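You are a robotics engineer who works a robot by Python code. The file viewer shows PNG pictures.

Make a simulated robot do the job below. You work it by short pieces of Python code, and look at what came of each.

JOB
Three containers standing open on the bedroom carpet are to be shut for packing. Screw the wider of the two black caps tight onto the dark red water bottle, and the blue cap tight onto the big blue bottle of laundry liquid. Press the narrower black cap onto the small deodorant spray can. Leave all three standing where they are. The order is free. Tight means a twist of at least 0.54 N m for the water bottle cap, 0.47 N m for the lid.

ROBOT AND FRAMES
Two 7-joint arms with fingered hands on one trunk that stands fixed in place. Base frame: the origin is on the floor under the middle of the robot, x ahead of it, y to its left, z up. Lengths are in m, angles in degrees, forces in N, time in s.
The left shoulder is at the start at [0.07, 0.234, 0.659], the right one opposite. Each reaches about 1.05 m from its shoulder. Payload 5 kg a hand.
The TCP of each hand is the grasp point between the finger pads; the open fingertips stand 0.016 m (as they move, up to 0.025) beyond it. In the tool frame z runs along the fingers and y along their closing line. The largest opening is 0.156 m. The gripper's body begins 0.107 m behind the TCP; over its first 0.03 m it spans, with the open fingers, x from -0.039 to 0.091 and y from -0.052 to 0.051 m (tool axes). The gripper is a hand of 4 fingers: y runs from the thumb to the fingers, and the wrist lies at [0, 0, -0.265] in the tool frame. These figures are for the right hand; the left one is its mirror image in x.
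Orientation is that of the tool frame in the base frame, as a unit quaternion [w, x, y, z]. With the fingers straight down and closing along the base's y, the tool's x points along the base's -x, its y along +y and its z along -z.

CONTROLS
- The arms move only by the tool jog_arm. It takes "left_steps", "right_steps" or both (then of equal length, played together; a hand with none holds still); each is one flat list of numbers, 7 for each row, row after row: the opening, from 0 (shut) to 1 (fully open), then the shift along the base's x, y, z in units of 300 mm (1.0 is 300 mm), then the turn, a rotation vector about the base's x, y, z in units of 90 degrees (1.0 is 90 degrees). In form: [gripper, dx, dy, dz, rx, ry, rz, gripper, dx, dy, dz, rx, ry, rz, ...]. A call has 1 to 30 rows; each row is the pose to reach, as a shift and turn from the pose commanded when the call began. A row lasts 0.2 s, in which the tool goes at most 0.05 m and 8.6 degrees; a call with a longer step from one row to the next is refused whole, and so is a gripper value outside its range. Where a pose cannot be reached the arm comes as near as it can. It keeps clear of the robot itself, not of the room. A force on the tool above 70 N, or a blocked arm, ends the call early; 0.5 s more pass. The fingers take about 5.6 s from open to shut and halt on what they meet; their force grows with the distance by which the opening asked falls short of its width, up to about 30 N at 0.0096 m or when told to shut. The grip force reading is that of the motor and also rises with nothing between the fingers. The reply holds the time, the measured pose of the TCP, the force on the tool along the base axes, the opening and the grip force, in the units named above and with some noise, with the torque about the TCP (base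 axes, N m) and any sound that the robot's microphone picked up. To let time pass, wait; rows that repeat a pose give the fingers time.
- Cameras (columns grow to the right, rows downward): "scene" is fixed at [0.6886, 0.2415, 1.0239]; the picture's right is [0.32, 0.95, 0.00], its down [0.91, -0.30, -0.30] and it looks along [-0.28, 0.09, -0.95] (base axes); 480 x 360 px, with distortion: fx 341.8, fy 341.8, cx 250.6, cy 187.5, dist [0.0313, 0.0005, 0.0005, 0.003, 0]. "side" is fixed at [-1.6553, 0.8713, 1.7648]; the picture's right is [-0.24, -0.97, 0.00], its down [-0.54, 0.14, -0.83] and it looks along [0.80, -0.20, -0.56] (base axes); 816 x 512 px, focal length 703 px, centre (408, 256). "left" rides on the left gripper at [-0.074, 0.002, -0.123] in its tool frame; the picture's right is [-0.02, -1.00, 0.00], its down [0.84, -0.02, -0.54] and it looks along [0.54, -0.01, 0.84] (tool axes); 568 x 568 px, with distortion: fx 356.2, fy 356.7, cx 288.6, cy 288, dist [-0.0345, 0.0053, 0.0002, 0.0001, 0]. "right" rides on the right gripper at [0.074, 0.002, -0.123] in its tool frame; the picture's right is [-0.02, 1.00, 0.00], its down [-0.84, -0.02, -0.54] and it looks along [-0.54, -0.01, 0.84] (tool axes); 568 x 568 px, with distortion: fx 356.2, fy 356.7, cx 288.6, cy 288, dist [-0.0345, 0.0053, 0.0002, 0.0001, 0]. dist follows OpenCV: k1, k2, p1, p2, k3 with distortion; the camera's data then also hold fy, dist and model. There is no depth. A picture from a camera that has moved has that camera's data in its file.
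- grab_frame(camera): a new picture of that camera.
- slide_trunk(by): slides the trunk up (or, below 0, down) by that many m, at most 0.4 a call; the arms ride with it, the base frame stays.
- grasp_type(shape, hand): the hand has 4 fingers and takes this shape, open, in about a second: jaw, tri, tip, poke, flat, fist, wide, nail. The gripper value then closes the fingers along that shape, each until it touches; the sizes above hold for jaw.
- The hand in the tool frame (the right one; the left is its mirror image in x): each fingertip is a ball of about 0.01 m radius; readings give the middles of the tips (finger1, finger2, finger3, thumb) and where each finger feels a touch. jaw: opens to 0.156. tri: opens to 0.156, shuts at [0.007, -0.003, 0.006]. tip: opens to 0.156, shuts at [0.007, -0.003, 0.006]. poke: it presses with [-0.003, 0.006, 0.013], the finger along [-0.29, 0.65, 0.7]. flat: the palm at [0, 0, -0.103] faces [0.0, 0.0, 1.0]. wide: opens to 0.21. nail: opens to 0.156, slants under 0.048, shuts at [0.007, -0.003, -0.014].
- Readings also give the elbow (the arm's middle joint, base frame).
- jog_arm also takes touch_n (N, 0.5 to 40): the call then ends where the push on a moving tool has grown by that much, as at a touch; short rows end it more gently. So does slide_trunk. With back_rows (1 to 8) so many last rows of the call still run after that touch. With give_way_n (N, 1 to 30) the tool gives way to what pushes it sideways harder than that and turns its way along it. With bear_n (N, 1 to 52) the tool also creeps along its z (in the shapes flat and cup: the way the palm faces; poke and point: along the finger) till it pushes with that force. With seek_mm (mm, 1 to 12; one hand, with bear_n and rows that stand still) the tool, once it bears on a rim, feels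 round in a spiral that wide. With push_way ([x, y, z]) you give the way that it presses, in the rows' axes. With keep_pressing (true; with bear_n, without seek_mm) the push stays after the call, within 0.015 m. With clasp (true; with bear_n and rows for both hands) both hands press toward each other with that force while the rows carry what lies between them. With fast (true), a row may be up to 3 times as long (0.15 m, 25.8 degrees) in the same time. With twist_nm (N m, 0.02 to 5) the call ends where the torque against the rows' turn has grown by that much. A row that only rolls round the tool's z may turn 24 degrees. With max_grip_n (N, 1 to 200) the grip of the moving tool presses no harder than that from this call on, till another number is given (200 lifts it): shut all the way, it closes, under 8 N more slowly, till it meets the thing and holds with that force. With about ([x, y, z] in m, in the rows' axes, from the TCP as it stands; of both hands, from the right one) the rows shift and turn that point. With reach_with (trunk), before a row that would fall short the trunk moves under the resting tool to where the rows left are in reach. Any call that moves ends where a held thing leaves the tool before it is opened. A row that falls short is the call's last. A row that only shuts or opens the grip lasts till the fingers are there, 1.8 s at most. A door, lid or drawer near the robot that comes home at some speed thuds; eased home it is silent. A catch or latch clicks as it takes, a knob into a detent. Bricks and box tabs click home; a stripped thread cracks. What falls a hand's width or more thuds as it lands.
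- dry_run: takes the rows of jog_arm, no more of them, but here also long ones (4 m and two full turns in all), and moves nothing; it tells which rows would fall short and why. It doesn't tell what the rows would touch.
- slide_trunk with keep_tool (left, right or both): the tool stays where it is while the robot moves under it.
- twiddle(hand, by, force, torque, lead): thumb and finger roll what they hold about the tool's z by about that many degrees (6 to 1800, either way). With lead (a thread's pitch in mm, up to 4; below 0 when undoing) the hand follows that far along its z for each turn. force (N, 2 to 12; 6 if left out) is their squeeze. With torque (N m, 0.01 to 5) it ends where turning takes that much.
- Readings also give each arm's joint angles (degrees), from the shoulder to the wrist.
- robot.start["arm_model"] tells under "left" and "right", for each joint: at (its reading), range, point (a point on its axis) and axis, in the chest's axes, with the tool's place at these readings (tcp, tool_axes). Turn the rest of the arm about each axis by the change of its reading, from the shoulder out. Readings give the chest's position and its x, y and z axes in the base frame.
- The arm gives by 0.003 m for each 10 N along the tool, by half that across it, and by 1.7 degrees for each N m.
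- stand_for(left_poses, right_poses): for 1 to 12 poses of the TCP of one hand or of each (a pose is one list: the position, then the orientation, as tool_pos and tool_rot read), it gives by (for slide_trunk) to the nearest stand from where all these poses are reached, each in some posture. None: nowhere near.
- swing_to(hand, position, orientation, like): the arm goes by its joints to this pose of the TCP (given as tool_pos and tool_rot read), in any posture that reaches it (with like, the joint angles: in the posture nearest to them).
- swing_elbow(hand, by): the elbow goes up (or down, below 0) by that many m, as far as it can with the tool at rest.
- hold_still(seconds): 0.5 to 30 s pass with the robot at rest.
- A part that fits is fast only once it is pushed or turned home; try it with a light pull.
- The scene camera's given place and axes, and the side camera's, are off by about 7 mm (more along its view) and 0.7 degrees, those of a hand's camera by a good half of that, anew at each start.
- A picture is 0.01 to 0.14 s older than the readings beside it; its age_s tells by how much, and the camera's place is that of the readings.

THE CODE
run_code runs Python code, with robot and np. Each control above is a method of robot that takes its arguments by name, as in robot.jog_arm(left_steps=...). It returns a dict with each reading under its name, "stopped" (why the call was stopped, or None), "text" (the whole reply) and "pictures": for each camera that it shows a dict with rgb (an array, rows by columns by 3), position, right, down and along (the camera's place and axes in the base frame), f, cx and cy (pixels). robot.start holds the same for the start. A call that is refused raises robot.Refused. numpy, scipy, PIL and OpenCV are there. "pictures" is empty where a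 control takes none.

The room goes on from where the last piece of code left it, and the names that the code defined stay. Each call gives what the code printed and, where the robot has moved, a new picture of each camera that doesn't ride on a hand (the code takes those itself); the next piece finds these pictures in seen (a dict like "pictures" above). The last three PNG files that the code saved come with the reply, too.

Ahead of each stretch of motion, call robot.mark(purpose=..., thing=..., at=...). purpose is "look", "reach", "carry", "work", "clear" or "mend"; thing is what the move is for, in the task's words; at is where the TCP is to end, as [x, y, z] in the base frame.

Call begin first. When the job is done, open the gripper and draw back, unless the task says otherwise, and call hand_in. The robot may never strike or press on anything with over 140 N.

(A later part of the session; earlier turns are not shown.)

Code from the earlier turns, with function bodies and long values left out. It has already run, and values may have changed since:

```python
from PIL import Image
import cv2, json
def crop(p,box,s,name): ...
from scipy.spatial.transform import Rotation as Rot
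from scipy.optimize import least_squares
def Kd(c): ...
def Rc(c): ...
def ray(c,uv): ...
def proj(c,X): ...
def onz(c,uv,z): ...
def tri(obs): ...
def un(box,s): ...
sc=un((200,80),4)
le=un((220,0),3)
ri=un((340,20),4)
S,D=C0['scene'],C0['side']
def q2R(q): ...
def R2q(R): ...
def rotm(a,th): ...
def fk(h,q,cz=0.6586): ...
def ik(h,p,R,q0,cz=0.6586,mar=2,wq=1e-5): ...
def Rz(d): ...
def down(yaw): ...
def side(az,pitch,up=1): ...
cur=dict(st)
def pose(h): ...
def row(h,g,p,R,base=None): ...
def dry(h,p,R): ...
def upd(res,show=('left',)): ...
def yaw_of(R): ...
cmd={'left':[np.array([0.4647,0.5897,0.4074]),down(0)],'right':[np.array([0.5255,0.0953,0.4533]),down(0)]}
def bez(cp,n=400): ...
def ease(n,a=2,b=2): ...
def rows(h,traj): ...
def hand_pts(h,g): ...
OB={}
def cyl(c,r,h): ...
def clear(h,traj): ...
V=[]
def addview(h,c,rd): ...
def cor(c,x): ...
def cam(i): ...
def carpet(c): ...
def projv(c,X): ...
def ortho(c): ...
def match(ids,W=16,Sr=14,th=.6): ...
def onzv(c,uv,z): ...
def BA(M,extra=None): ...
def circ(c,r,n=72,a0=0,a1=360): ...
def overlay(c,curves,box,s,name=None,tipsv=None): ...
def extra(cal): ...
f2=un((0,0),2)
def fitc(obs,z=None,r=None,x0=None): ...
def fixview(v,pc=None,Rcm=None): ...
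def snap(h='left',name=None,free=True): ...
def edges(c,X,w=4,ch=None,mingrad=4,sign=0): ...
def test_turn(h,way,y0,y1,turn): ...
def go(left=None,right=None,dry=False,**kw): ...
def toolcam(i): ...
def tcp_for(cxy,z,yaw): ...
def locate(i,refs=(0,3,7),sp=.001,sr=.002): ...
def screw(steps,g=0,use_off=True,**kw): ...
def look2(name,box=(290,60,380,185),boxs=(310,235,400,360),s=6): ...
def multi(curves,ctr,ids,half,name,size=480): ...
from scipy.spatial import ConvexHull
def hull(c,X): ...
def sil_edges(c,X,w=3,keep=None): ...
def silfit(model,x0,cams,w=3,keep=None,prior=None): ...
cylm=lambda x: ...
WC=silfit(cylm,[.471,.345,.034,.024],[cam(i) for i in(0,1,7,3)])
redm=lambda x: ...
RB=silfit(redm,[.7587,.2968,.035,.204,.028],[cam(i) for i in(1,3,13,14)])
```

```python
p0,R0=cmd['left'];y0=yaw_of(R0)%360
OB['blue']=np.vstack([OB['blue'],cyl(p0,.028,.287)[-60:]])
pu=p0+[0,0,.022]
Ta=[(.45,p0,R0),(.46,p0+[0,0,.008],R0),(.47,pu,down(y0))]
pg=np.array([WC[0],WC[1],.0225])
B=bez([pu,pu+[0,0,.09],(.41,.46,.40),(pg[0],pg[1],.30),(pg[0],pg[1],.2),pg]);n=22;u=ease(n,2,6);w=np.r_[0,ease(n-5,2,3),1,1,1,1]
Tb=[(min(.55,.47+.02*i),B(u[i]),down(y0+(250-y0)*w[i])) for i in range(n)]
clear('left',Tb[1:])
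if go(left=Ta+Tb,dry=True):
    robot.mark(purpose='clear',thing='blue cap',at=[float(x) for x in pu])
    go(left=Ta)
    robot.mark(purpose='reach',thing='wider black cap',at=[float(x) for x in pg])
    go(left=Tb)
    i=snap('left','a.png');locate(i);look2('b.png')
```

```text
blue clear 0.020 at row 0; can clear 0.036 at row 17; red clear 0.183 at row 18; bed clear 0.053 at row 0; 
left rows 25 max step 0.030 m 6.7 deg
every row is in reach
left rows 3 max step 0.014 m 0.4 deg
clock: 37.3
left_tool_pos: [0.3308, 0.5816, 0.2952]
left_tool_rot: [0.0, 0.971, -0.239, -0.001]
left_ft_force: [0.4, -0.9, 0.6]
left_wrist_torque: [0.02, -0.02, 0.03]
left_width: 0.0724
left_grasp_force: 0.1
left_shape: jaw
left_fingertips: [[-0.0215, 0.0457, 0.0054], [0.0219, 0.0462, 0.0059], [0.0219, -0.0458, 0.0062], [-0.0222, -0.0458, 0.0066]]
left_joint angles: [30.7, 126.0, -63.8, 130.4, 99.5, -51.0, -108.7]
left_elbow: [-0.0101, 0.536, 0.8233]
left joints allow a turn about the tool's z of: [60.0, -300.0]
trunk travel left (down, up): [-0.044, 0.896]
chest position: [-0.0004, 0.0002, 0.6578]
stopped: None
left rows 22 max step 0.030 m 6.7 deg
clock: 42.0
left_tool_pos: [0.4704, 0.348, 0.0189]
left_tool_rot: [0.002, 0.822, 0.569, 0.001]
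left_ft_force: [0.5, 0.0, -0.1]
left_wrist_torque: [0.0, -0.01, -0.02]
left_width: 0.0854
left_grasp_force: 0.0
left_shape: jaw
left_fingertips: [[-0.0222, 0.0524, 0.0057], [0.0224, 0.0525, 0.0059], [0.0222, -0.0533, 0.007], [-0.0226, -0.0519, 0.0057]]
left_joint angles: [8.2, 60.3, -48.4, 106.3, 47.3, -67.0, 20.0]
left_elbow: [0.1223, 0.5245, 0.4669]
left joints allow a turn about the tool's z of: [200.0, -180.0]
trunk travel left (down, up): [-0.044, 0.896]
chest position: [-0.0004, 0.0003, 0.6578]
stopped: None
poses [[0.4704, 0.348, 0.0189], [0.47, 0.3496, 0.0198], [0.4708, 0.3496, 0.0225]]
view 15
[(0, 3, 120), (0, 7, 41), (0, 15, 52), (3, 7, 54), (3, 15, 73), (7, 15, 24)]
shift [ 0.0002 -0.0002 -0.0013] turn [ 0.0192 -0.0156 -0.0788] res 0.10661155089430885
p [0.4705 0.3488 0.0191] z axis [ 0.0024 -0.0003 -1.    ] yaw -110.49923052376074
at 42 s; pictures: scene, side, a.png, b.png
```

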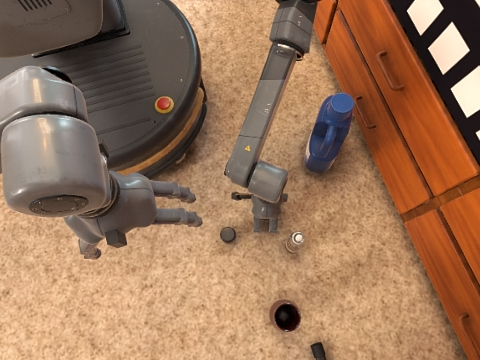

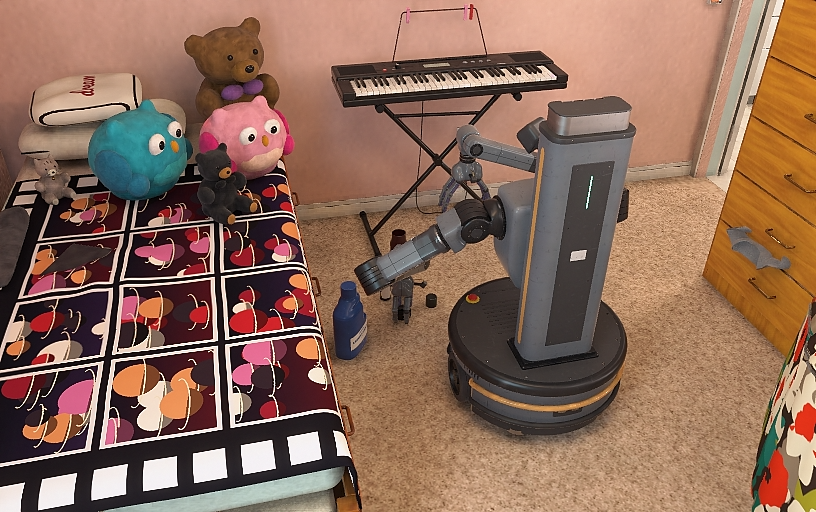

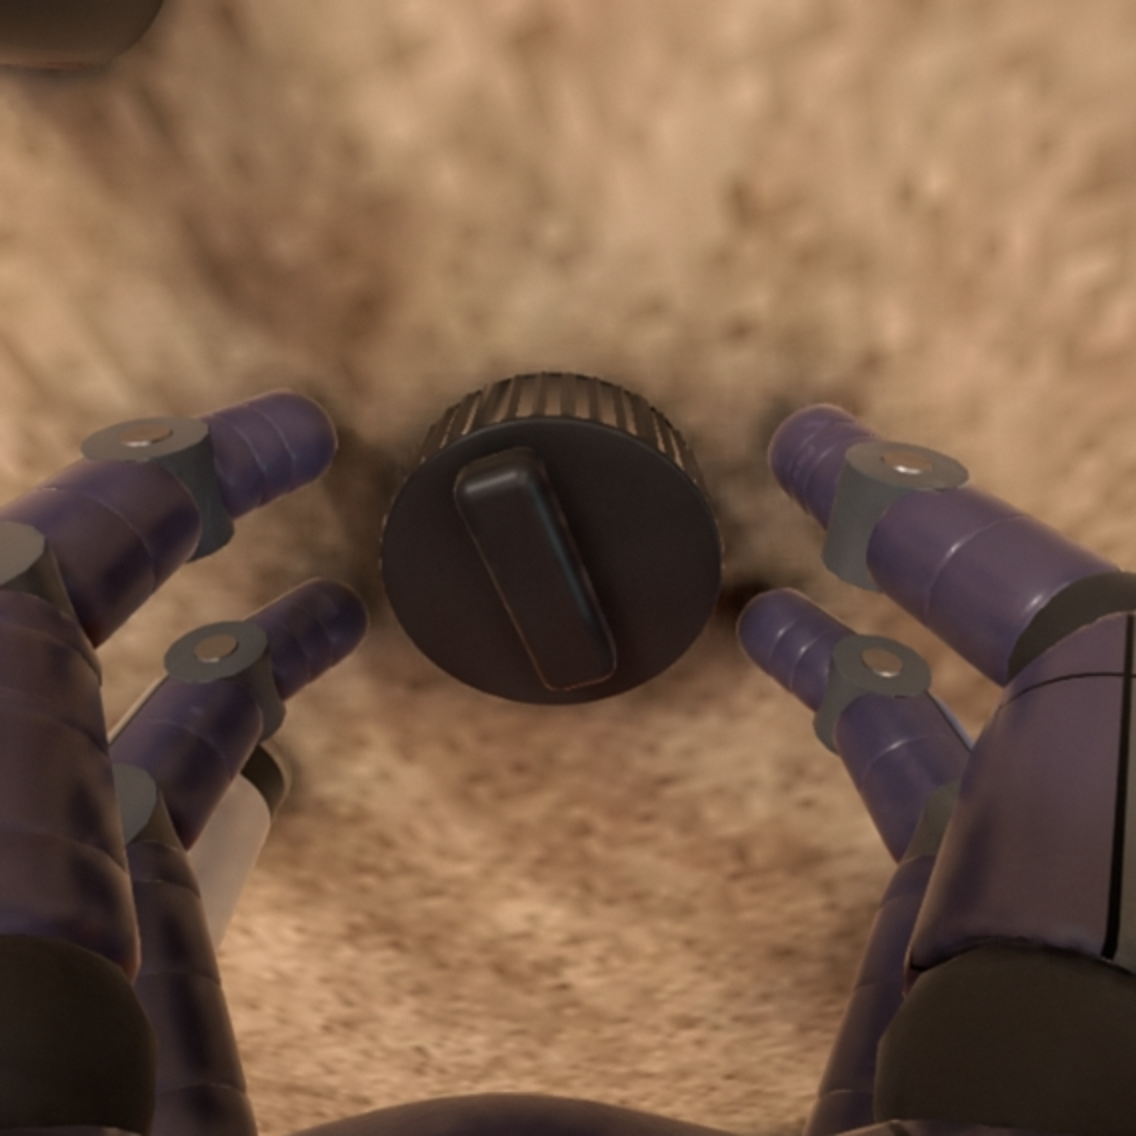

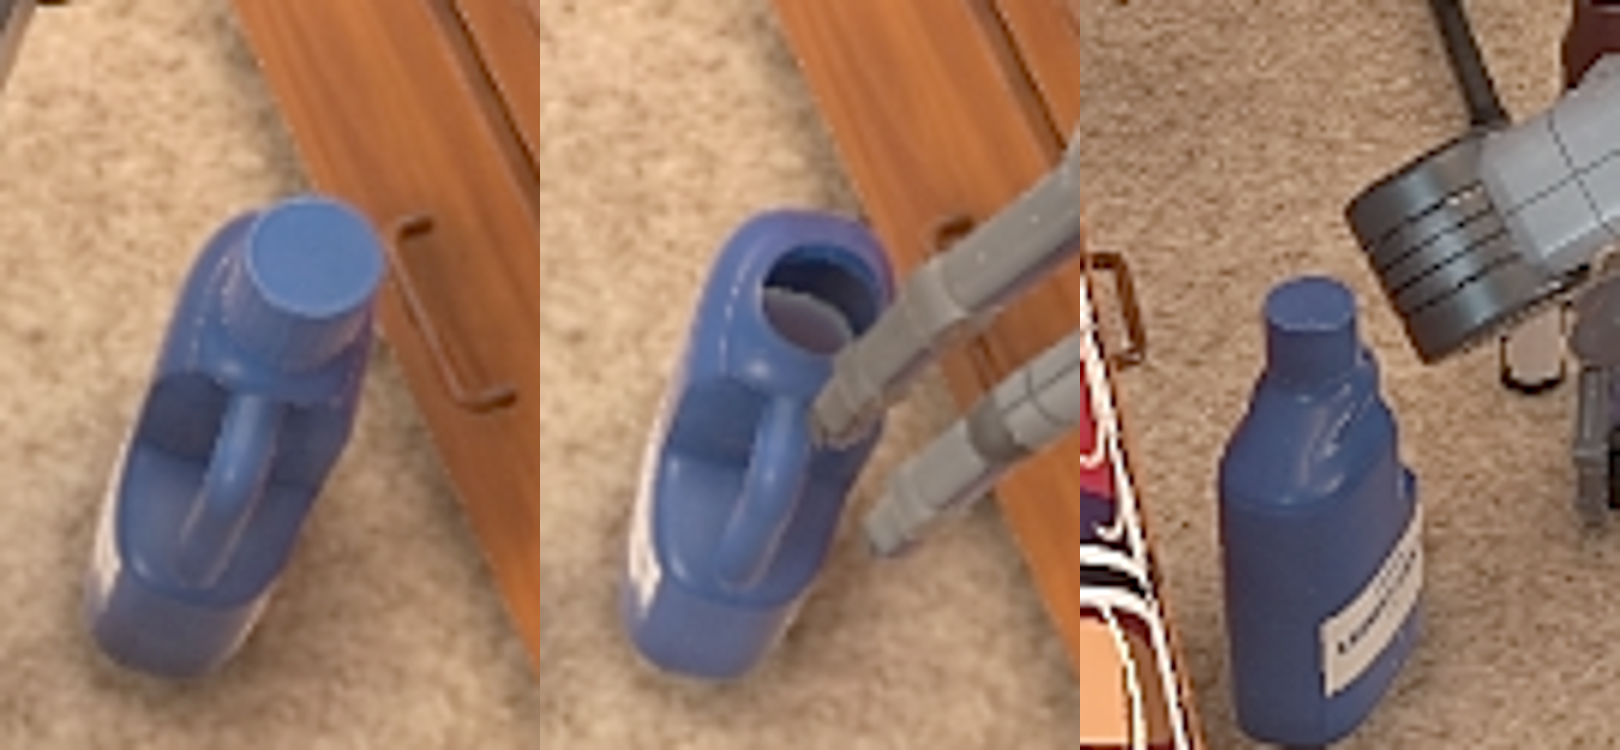

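```python
cmd['left']=[V[15]['p'].copy(),V[15]['R'].copy()]
x=silfit(cylm,WC,[cam(15)],w=4,prior=np.array([.01,.01,.0003,.001]))
pg=np.array([x[0],x[1],.020]);assert np.linalg.norm(pg-cmd['left'][0])<.004
yw=249.5
go(left=[(.52,pg,down(yw)),(0,pg,down(yw))])
i=snap('left','a.png');locate(i)
d=np.array([np.cos(np.radians(25)),np.sin(np.radians(25)),0])
pv_=np.array([RB[0],RB[1],.285])-.06*d
B=bez([pg,pg+[0,0,.24],(.56,.30,.31),pv_]);n=21;u=ease(n,3,4);w=np.r_[0,ease(n-1,1,2)]
T=[(0,B(u[i]),down(yw+(398-yw)*w[i])) for i in range(n)]
clear('left',[(.4,p,R) for g,p,R in T]);go(left=T,dry=True)
H=hand_pts('right',1);HR=H[:,:3]@cmd['right'][1].T+cmd['right'][0]
def handgap(pl,Rl,gl,pr,Rr,gr):
    A=hand_pts('left',gl);Bq=hand_pts('right',gr);a=A[:,:3]@Rl.T+pl;b=Bq[:,:3]@Rr.T+pr
    return (np.linalg.norm(a[:,None]-b[None],axis=2)-A[:,3][:,None]-Bq[:,3][None]).min()
print([round(handgap(p,R,.4,*cmd['right'],1),3) for g,p,R in T])
```

```text
[0.4709 0.3495 0.034  0.0261] n [56] med px 0.18
left rows 2 max step 0.001 m 0.1 deg
clock: 44.0
left_tool_pos: [0.4694, 0.3511, 0.0206]
left_tool_rot: [0.002, 0.822, 0.569, 0.002]
left_ft_force: [0.7, 0.0, 0.4]
left_wrist_torque: [-0.01, 0.0, 0.03]
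left_width: 0.0484
left_grasp_force: 30.1
left_shape: jaw
left_fingertips: [[-0.0221, 0.0327, 0.0062], [0.0217, 0.0337, 0.0056], [0.0218, -0.0332, 0.0063], [-0.0227, -0.0323, 0.0045]]
left_touch: [[-0.0179, 0.0295, 0.0063], [0.0188, 0.0282, 0.0063], [0.0183, -0.0279, 0.0059], [-0.019, -0.0265, 0.0047]]
left_joint angles: [8.2, 60.6, -48.3, 106.5, 47.4, -67.1, 20.0]
left_elbow: [0.1211, 0.5274, 0.4673]
left joints allow a turn about the tool's z of: [200.0, -180.0]
trunk travel left (down, up): [-0.044, 0.896]
chest position: [-0.0004, 0.0002, 0.6578]
stopped: None
poses [[0.4694, 0.3511, 0.0206], [0.4707, 0.3496, 0.0204], [0.4709, 0.3495, 0.02]]
view 16
[(0, 3, 120), (0, 7, 41), (0, 16, 45), (3, 7, 54), (3, 16, 61), (7, 16, 22)]
shift [ 0.0002 -0.0002  0.0002] turn [ 0.0048 -0.0043  0.0375] res 0.09314631480844549
p [0.4705 0.3499 0.0205] z axis [ 0.0028 -0.0003 -1.    ] yaw -110.528066483685
blue clear 0.123 at row 0; can clear 0.038 at row 7; red clear 0.031 at row 20; bed clear 0.290 at row 0; 
left rows 21 max step 0.025 m 8.0 deg
every row is in reach
[np.float64(0.152), np.float64(0.144), np.float64(0.133), np.float64(0.118), np.float64(0.106), np.float64(0.096), np.float64(0.088), np.float64(0.082), np.float64(0.074), np.float64(0.07), np.float64(0.068), np.float64(0.061), np.float64(0.057), np.float64(0.057), np.float64(0.059), np.float64(0.066), np.float64(0.078), np.float64(0.09), np.float64(0.1), np.float64(0.107), np.float64(0.11)]
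at 44 s; pictures: scene, side, a.png
```

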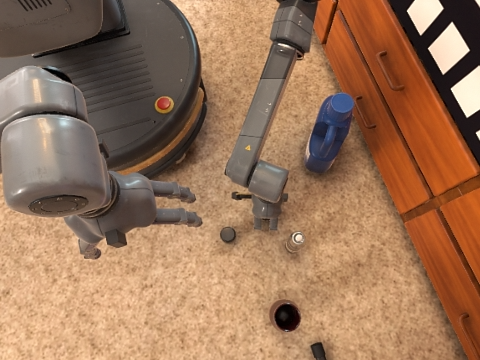

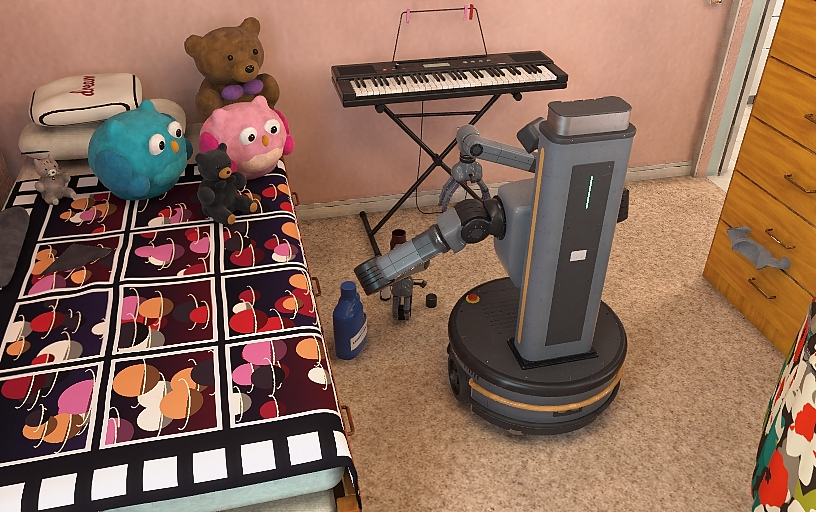

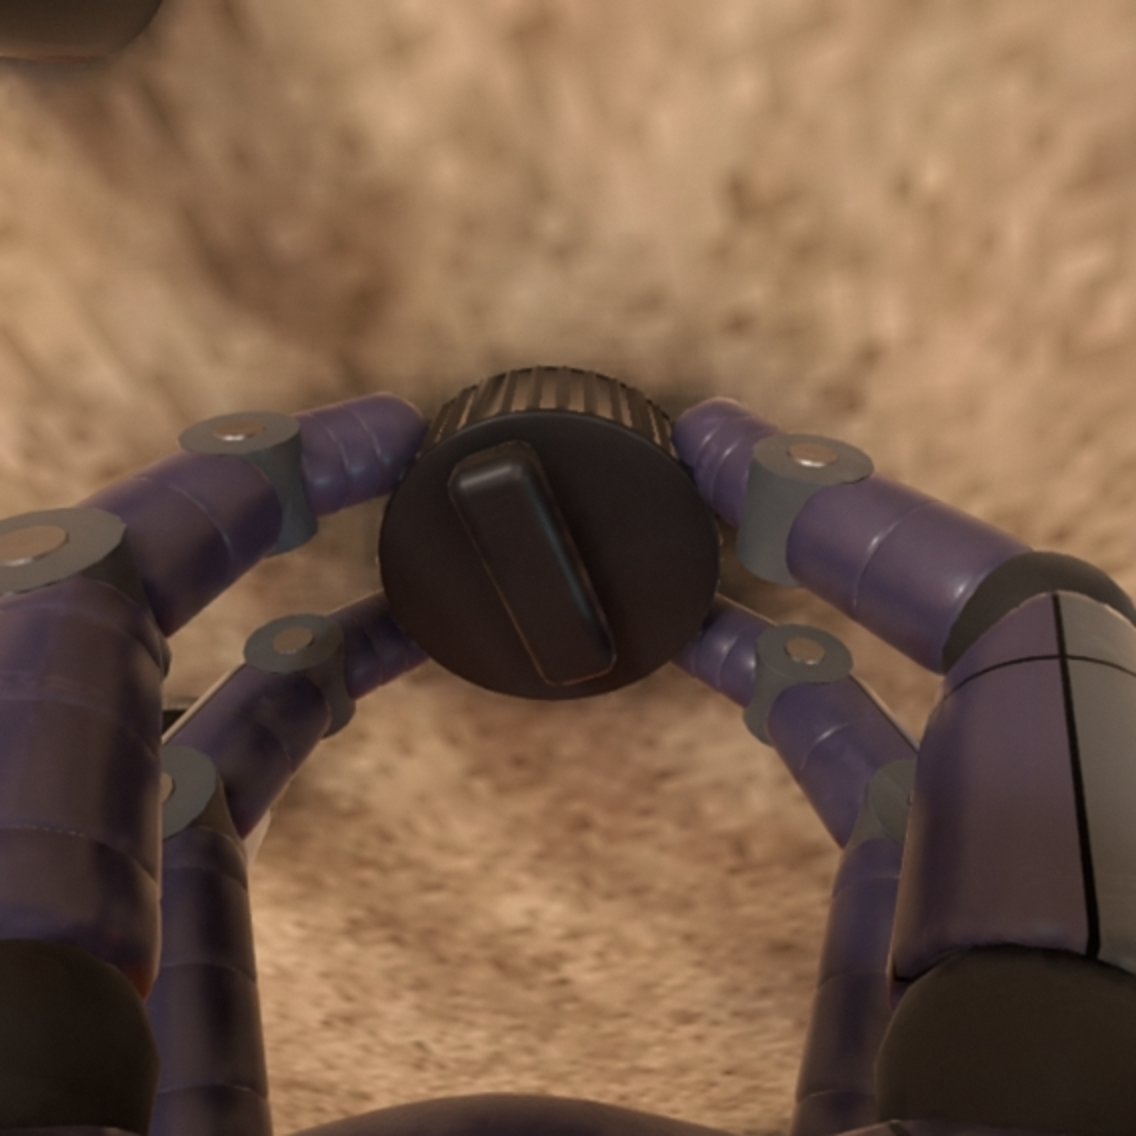

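```python
print('keyboard corner',[onz(D,(346,108),z) for z in(.6,.7,.8)])
B=bez([pg,pg+[0,0,.25],(.55,.37,.32),pv_])
T=[(0,B(u[i]),down(yw+(398-yw)*w[i])) for i in range(n)]
clear('left',[(.4,p,R) for g,p,R in T]);print(min(handgap(p,R,.4,*cmd['right'],1) for g,p,R in T))
robot.mark(purpose='carry',thing='wider black cap',at=[float(x) for x in pv_])
go(left=T)
i=snap('left','a.png');locate(i,(1,3))
```

```text
keyboard corner [array([1.1837, 0.4353, 0.6   ]), array([0.9399, 0.4727, 0.7   ]), array([0.6962, 0.5102, 0.8   ])]
blue clear 0.123 at row 0; can clear 0.034 at row 7; red clear 0.031 at row 20; bed clear 0.288 at row 9; 
0.08341824298320284
left rows 21 max step 0.026 m 8.0 deg
clock: 48.7
left_tool_pos: [0.7023, 0.2714, 0.287]
left_tool_rot: [-0.002, -0.326, 0.945, 0.001]
left_ft_force: [1.0, -0.7, -0.2]
left_wrist_torque: [0.02, 0.02, 0.0]
left_width: 0.0481
left_grasp_force: 29.9
left_shape: jaw
left_fingertips: [[-0.0213, 0.0332, 0.0053], [0.0222, 0.0316, 0.0075], [0.0217, -0.0319, 0.0039], [-0.0225, -0.0309, 0.0053]]
left_touch: [[-0.0178, 0.0278, 0.0049], [0.0181, 0.0283, 0.0064], [0.0183, -0.027, 0.0047], [-0.0201, -0.0268, 0.0052]]
left_joint angles: [44.0, 32.3, -38.3, 87.1, 49.6, -106.1, 159.2]
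left_elbow: [0.303, 0.4053, 0.4563]
left joints allow a turn about the tool's z of: [340.0, -30.0]
trunk travel left (down, up): [-0.044, 0.896]
chest position: [-0.0004, 0.0002, 0.6581]
stopped: None
poses [[0.7023, 0.2714, 0.287], [0.703, 0.2696, 0.287], [0.7042, 0.2711, 0.285]]
view 17
[(1, 3, 120), (1, 17, 114), (3, 17, 52)]
shift [ 0.0001 -0.0006 -0.0001] turn [0.0824 0.0316 0.0223] res 0.09401474165604551
p [0.7033 0.2701 0.2863] z axis [-0.0022  0.0016 -1.    ] yaw 38.06495886981148
at 49 s; pictures: scene, side, a.png
```

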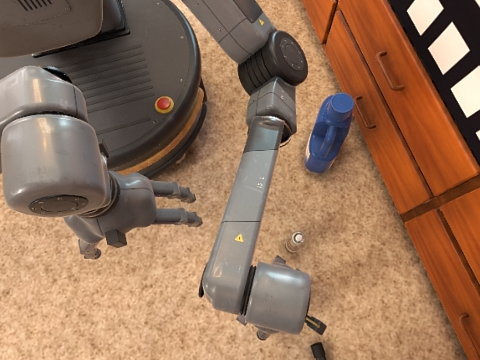

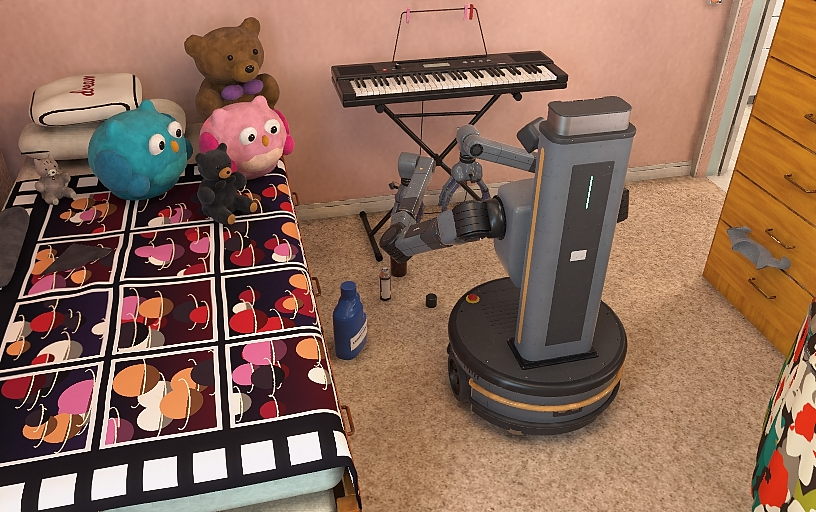

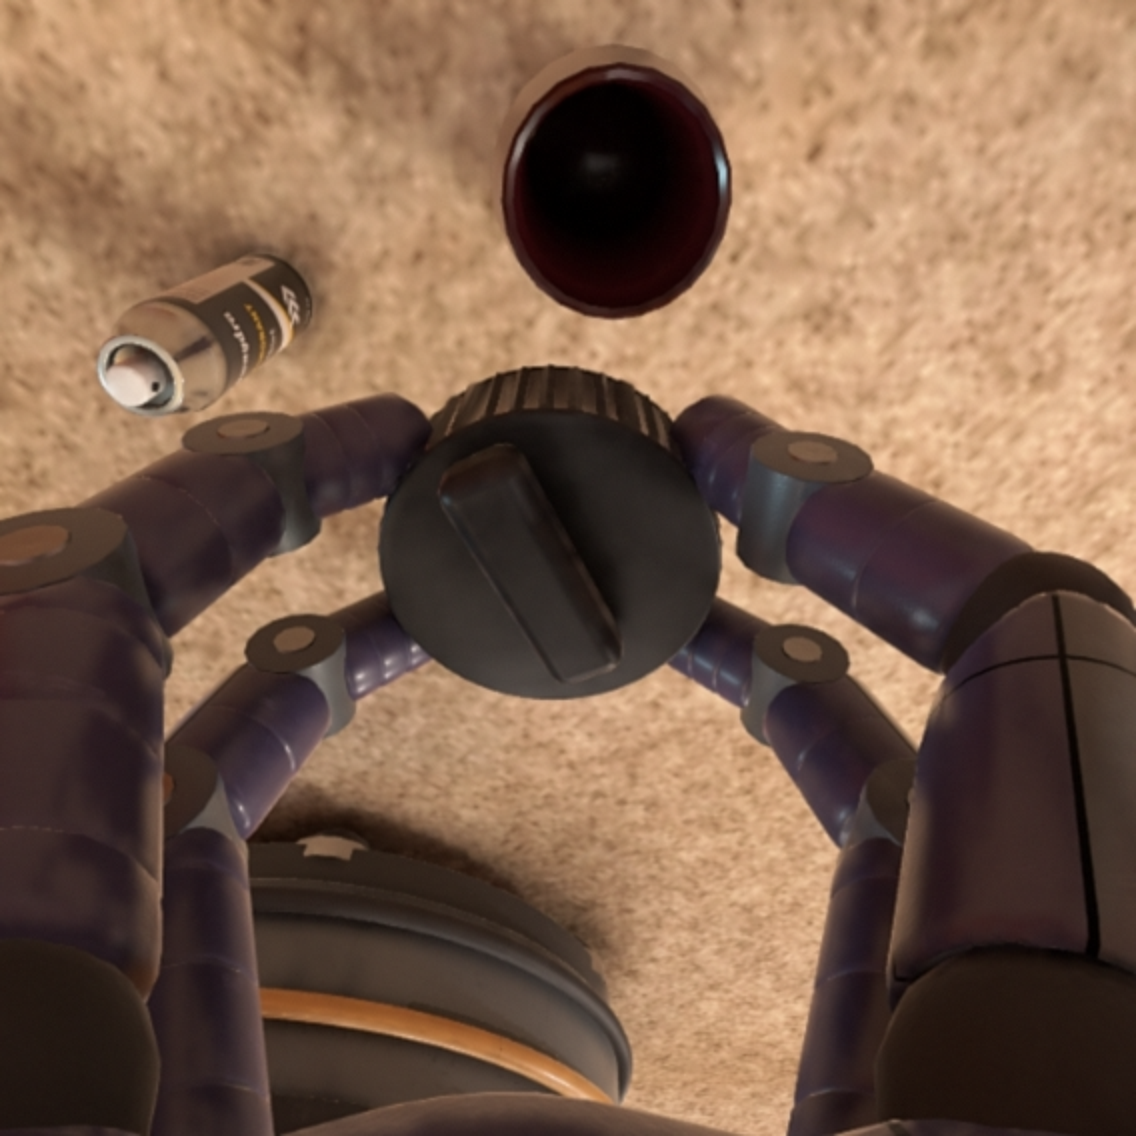

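```python
m17=[f2(*p) for p in[(502,190),(733,185),(612,63),(615,319),(535,280),(698,278),(535,103),(697,95)]]
x,e=fitc([(cam(17),m17)],z=.2043,x0=[.7587,.2968,.2043,.028]);print(x,e)
ob=[(cam(i),edges(cam(i),circ(x,x[3]),w=1.5)) for i in(17,1,3)]
x,e=fitc(ob,x0=x);print(x,e,[fitc([o],z=x[2],x0=x) for o in ob]);RM=x.copy()
multi([circ(RM,RM[3],40),circ([RM[0],RM[1],.165],.0357,40)],RM[:3],[17,1,3],.06,'a.png')
def capm(r,h):
    def m(x):
        Q=Rot.from_rotvec([x[3],x[4],0]).as_matrix()
        return np.vstack([circ([0,0,0],r),circ([0,0,h],r)])@Q.T+x[:3]
    return m
for i in(15,16,17):
    x=silfit(capm(.034,.025),np.array([0,0,-.0195,0,0]),[toolcam(i)],w=3,keep=lambda p:not(200<p[1]<255 and (p[0]<222 or p[0]>330)) and not(292<p[1]<334),prior=np.array([.01,.01,.01,.2,.2]));print(np.degrees(x[3:]))
from scipy.spatial.transform import Slerp
def rpath(az,pit,z,n=20):
    Rg=side(az,pit,-1);pg=np.array([RM[0],RM[1],z])-.004*Rg[:,2]
    sl=Slerp([0,1],Rot.from_matrix([cmd['right'][1],Rg]));a=Rg[:,2]
    B=bez([cmd['right'][0],(.58,.08,.27),pg-.2*a-[0,0,.03],pg-.1*a,pg]);u=ease(n,3,6);w=np.r_[ease(n-5,2,2),[1]*5]
    return [(1-.25*min(1,(i+1)/10),B(u[i]),sl(min(1,w[i])).as_matrix()) for i in range(n)]
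for az,pit,z in[(45,20,.125),(45,22,.13),(42,25,.125),(45,18,.135)]:
    T=rpath(az,pit,z);print(az,pit,z);clear('right',T);print(min(handgap(*cmd['left'],.4,p,R,g) for g,p,R in T),min(handgap(np.array([RM[0],RM[1],.20]),down(y),.55,T[-1][1],T[-1][2],.46) for y in range(0,360,10)));go(right=T,dry=True)
```

```text
[0.7588 0.2959 0.2043 0.03  ] 0.18
[0.7586 0.2962 0.2048 0.0296] 0.82 [(array([0.7585, 0.296 , 0.2048, 0.0299]), 0.15), (array([0.7583, 0.2964, 0.2048, 0.0294]), 0.78), (array([0.7594, 0.2964, 0.2048, 0.0289]), 0.74)]
[-0.0008  0.0001 -0.018  -0.0117  0.0056] n [40] med px 0.11
[-0.6725  0.3188]
[ 0.0002  0.0006 -0.0184 -0.0015  0.0146] n [41] med px 0.12
[-0.0865  0.834 ]
[ 0.0006  0.0005 -0.0182  0.0069  0.0047] n [45] med px 0.17
[0.398  0.2703]
45 20 0.125
blue clear 0.328 at row 14; can clear 0.075 at row 17; red clear 0.018 at row 17; bed clear 0.331 at row 19; 
0.04411308527883121 -0.004032248134247282
right rows 20 max step 0.031 m 6.3 deg
every row is in reach
45 22 0.13
blue clear 0.328 at row 14; can clear 0.075 at row 17; red clear 0.018 at row 19; bed clear 0.330 at row 19; 
0.03487023605408219 -0.01039458855620758
right rows 20 max step 0.031 m 6.2 deg
every row is in reach
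42 25 0.125
blue clear 0.323 at row 14; can clear 0.072 at row 16; red clear 0.018 at row 19; bed clear 0.328 at row 19; 
0.03310593349478768 -0.00876467092633566
right rows 20 max step 0.031 m 5.9 deg
every row is in reach
45 18 0.135
blue clear 0.328 at row 14; can clear 0.075 at row 17; red clear 0.019 at row 19; bed clear 0.331 at row 19; 
0.040360152441782086 -0.010874909553314362
right rows 20 max step 0.031 m 6.4 deg
every row is in reach
at 49 s; pictures: scene, side, a.png
```

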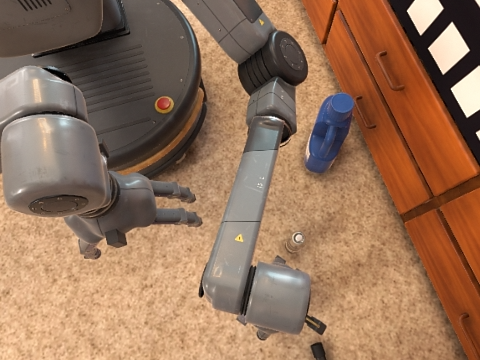

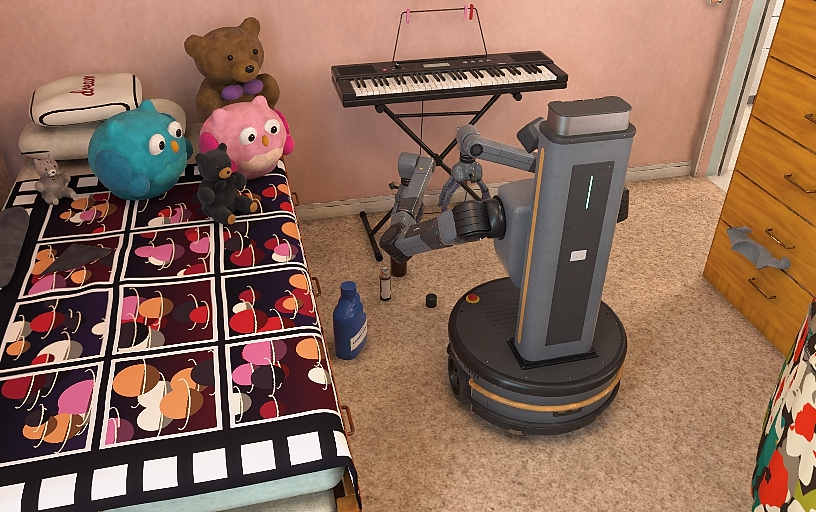

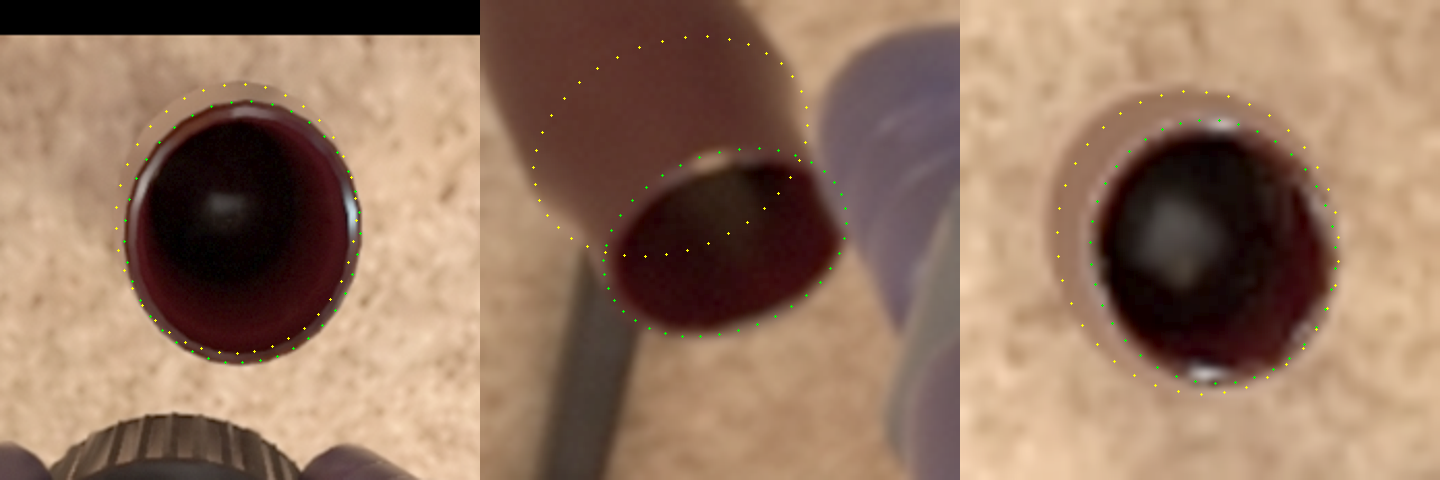

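```python
def hand_pts(h,g):
    s=1 if h=='right' else -1;yt=0.01+0.078*g;pts=[]
    for x in(-.022,.022):
        for sy in(-1,1):
            for y,z,r in[(yt,.006,.01),(.031+.055*g,-.02,.013),(.05+.025*g,-.052,.014),(.04+.015*g,-.08,.014)]: pts.append([x,sy*y,z,r])
            pts.append([x*.9,sy*.032,-.122,.022]);pts.append([x*.9,0,-.122,.022])
    pts+=[[s*.074,0,-.125,.024],[0,0,-.155,.05],[0,0,-.2,.045],[0,0,-.265,.06]]
    return np.array(pts)
for az,pit,z in[(45,20,.125),(45,20,.115),(42,20,.112),(42,22,.108),(42,18,.12)]:
    T=rpath(az,pit,z);print(az,pit,z,min(handgap(*cmd['left'],.3,p,R,g) for g,p,R in T),[min(handgap(np.array([RM[0],RM[1],.20]),down(y),gl,T[-1][1],T[-1][2],.42) for y in range(0,360,10)) for gl in(.3,.5)]);go(right=T,dry=True)
```

```text
45 20 0.125 0.060653215897918014 [np.float64(0.02031252462293954), np.float64(0.012491292047427103)]
right rows 20 max step 0.031 m 6.3 deg
every row is in reach
45 20 0.115 0.06903323002519152 [np.float64(0.02886674457223947), np.float64(0.019219453570960714)]
right rows 20 max step 0.032 m 6.3 deg
every row is in reach
42 20 0.112 0.07229589869195036 [np.float64(0.031118009082234006), np.float64(0.021265754847966646)]
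right rows 20 max step 0.032 m 6.2 deg
every row is in reach
42 22 0.108 0.07027296296305957 [np.float64(0.03140900434787161), np.float64(0.021389815679037846)]
right rows 20 max step 0.032 m 6.0 deg
every row is in reach
42 18 0.12 0.07091514989536823 [np.float64(0.025535295169476994), np.float64(0.018297791429312926)]
right rows 20 max step 0.032 m 6.3 deg
every row is in reach
at 49 s; pictures: scene, side
```

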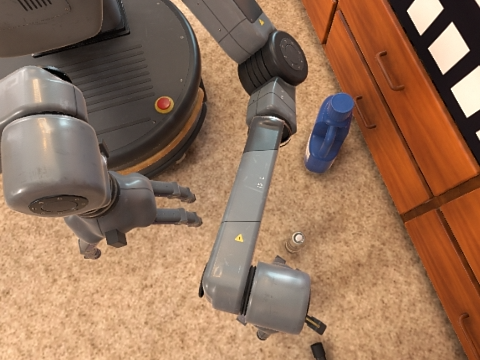

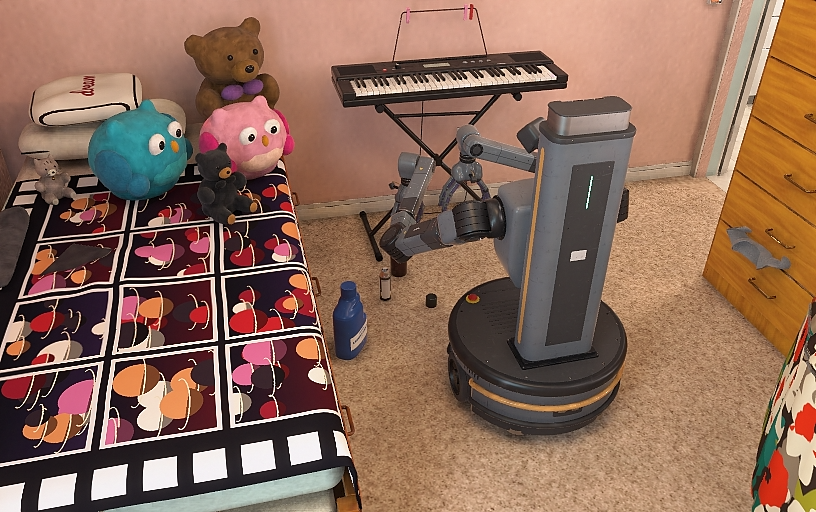

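```python
T=rpath(43,20,.116)
robot.mark(purpose='reach',thing='dark red water bottle',at=[float(x) for x in T[-1][1]])
res=go(right=T)
print(cur['left_tool_pos'],cur['left_joint angles'])
iR=snap('right');iL=snap('left')
Image.fromarray(np.hstack([V[iL]['c']['rgb'],V[iR]['c']['rgb']])).resize((1704,852),Image.BICUBIC).save('a.png')
v=V[iR];tp=v['tips']@v['R'].T+v['p'];print(tp,np.hypot(tp[:,0]-RM[0],tp[:,1]-RM[1]),v['R'].T@(np.array([RM[0],RM[1],.116])-v['p']))
```

```text
right rows 20 max step 0.032 m 6.2 deg
clock: 53.5
right_tool_pos: [0.7566, 0.2935, 0.1166]
right_tool_rot: [0.534, -0.299, 0.762, 0.21]
right_ft_force: [0.3, 0.0, 0.2]
right_wrist_torque: [0.01, -0.02, 0.0]
right_width: 0.1125
right_grasp_force: 0.1
right_shape: jaw
right_fingertips: [[0.022, 0.0683, 0.0061], [-0.0221, 0.0681, 0.0063], [-0.0223, -0.068, 0.0059], [0.0223, -0.0678, 0.006]]
right_joint angles: [53.6, -12.5, -101.2, 21.0, -110.2, -13.6, 96.9]
right_elbow: [0.3381, -0.1292, 0.4519]
right joints allow a turn about the tool's z of: [70.0, -290.0]
trunk travel left (down, up): [-0.044, 0.896]
chest position: [0.0014, 0.0005, 0.6575]
stopped: None
[0.7025, 0.2713, 0.2865] [44.2, 32.9, -38.8, 87.4, 50.3, -105.6, 159.5]
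poses [[0.7566, 0.2935, 0.1166], [0.7562, 0.2944, 0.1161], [0.7558, 0.2936, 0.1174]]
view 18
poses [[0.7025, 0.2713, 0.2865], [0.7025, 0.2708, 0.2872], [0.7042, 0.2711, 0.285]]
view 19
[[0.7085 0.3427 0.0939]
 [0.7198 0.3529 0.1353]
 [0.8121 0.2529 0.1356]
 [0.8009 0.2428 0.0936]] [0.0684 0.0687 0.0688 0.0681] [-0.0005  0.0001  0.0033]
at 53 s; pictures: scene, side, a.png
```

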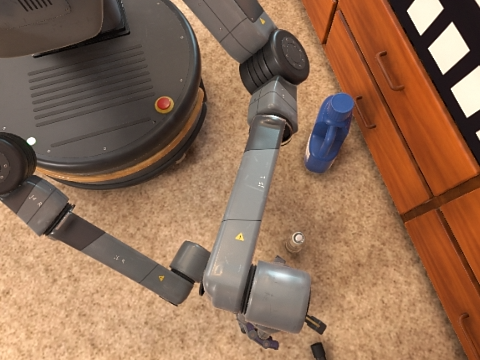

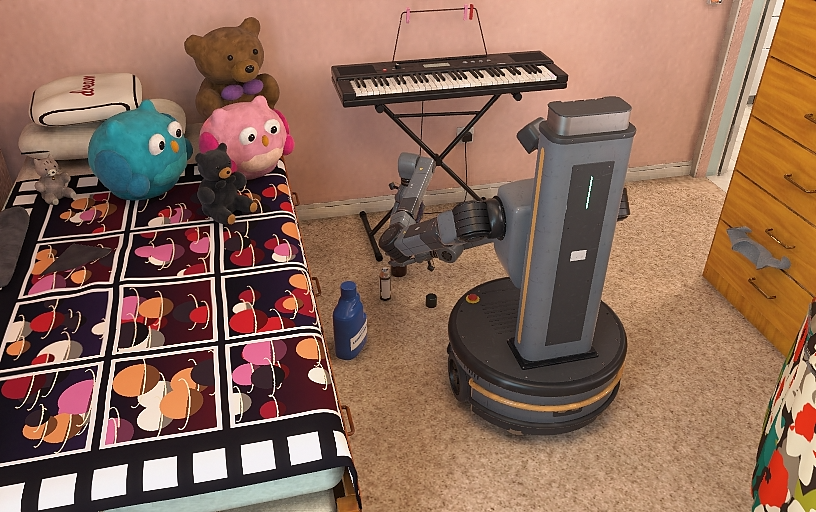

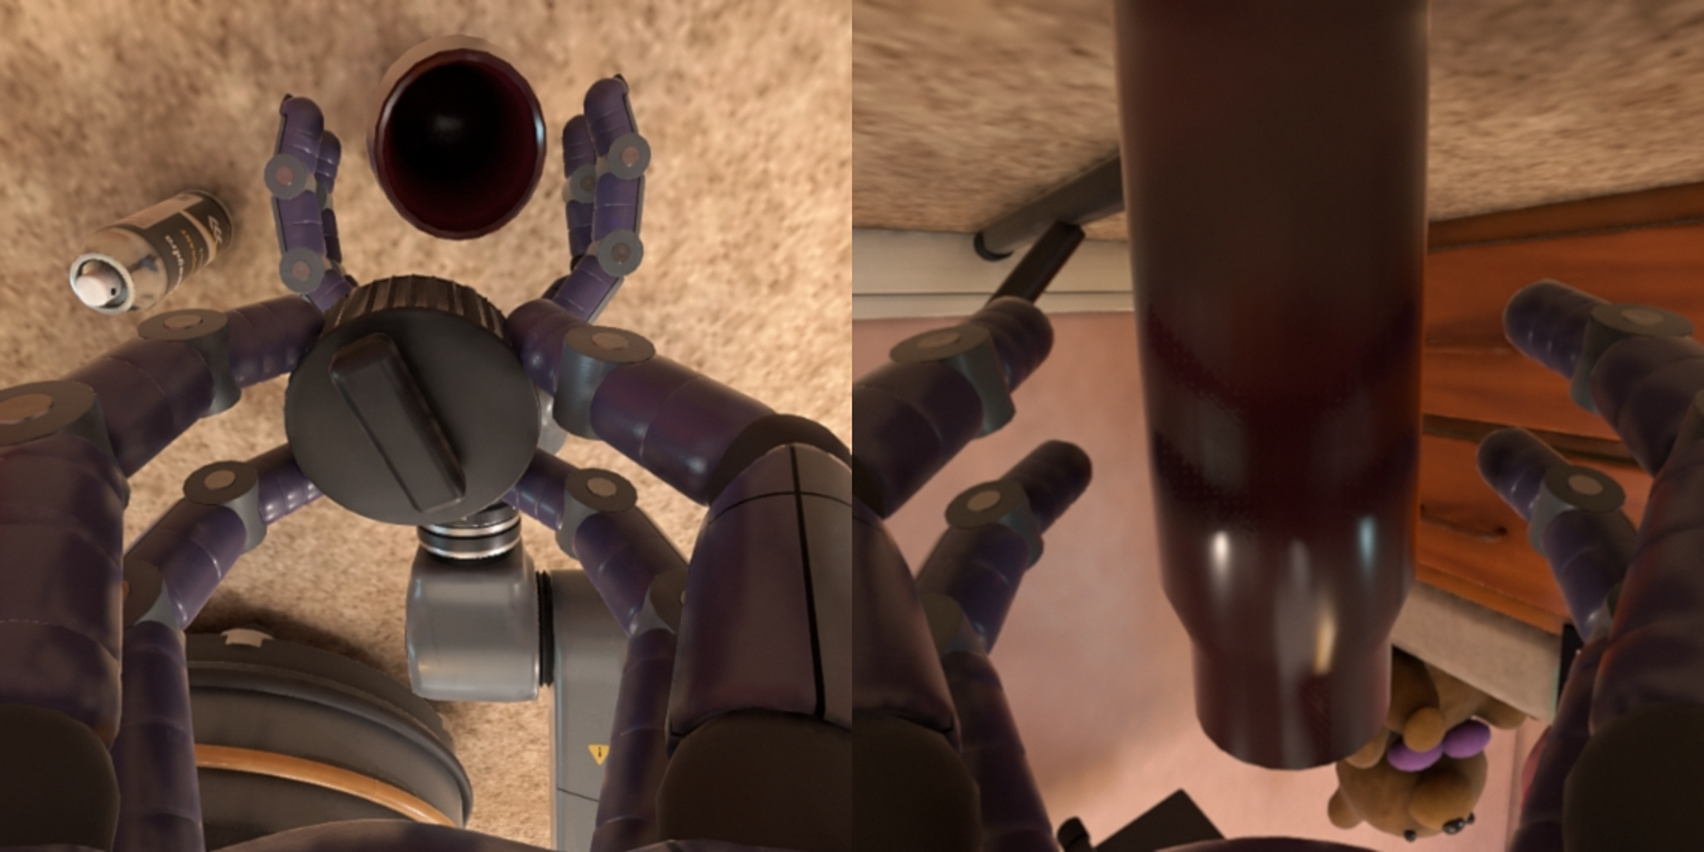

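```python
p0,R0=cmd['right'];p1=p0-.002*np.array([np.cos(np.radians(43)),np.sin(np.radians(43)),0])
res=go(right=[(.7,p1,R0),(.5,p1,R0),(0,p1,R0)])
iR2=snap('right');iL2=snap('left',free=False);locate(iL2,(1,3,17))
Image.fromarray(np.hstack([V[iL2]['c']['rgb'],V[iR2]['c']['rgb']])).resize((1704,852),Image.BICUBIC).save('a.png')
x=RM.copy()
for w_ in(5,2): 
    x,e=fitc([(cam(iL2),edges(cam(iL2),circ(x,.0299),w=w_))],z=RM[2],x0=x);print(x,e)
RM2=x
a=overlay(cam(iL2),[circ(RM2,RM2[3])],(210,0,410,190),4)
b=np.array(Image.fromarray(np.clip(128+(V[iR2]['c']['rgb'].astype(int)-V[iR]['c']['rgb']),0,255).astype(np.uint8)).resize((760,760)))
Image.fromarray(np.hstack([a,b])).save('b.png')
```

```text
right rows 3 max step 0.002 m 0.0 deg
clock: 56.6
right_tool_pos: [0.7541, 0.2943, 0.1165]
right_tool_rot: [0.532, -0.299, 0.765, 0.208]
right_ft_force: [-0.4, 0.0, 1.0]
right_mean force: [-0.05, -0.4, 0.57]
right_wrist_torque: [-0.16, 0.12, -0.02]
right_width: 0.0629
right_grasp_force: 29.7
right_shape: jaw
right_fingertips: [[0.0221, 0.0408, 0.0057], [-0.0224, 0.0407, 0.0057], [-0.0222, -0.0402, 0.0055], [0.0219, -0.0415, 0.006]]
right_touch: [[0.0209, 0.0353, 0.0082], [-0.0212, 0.0338, 0.0042], [-0.0206, -0.0345, 0.004], [0.0212, -0.035, 0.0082]]
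right_joint angles: [53.3, -11.3, -99.6, 23.0, -108.8, -12.8, 93.6]
right_elbow: [0.3403, -0.1336, 0.4481]
right joints allow a turn about the tool's z of: [80.0, -290.0]
trunk travel left (down, up): [-0.044, 0.896]
chest position: [0.0013, 0.0005, 0.6575]
stopped: None
poses [[0.7541, 0.2943, 0.1165], [0.7555, 0.292, 0.1179], [0.7544, 0.2922, 0.1174]]
view 20
poses [[0.7025, 0.2714, 0.2868], [0.7026, 0.2708, 0.2875]]
view 21
[(1, 3, 120), (1, 17, 114), (1, 21, 49), (3, 17, 52), (3, 21, 16), (17, 21, 85)]
shift [ 0.0009 -0.001  -0.001 ] turn [-0.0298 -0.0481 -0.0888] res 0.0763078514690596
p [0.7035 0.2701 0.2862] z axis [ 0.0034 -0.0016 -1.    ] yaw 38.09554538092797
[0.757  0.2946 0.2048 0.0299] 1.44
[0.7569 0.2941 0.2048 0.0299] 0.36
at 57 s; pictures: scene, side, a.png, b.png
```

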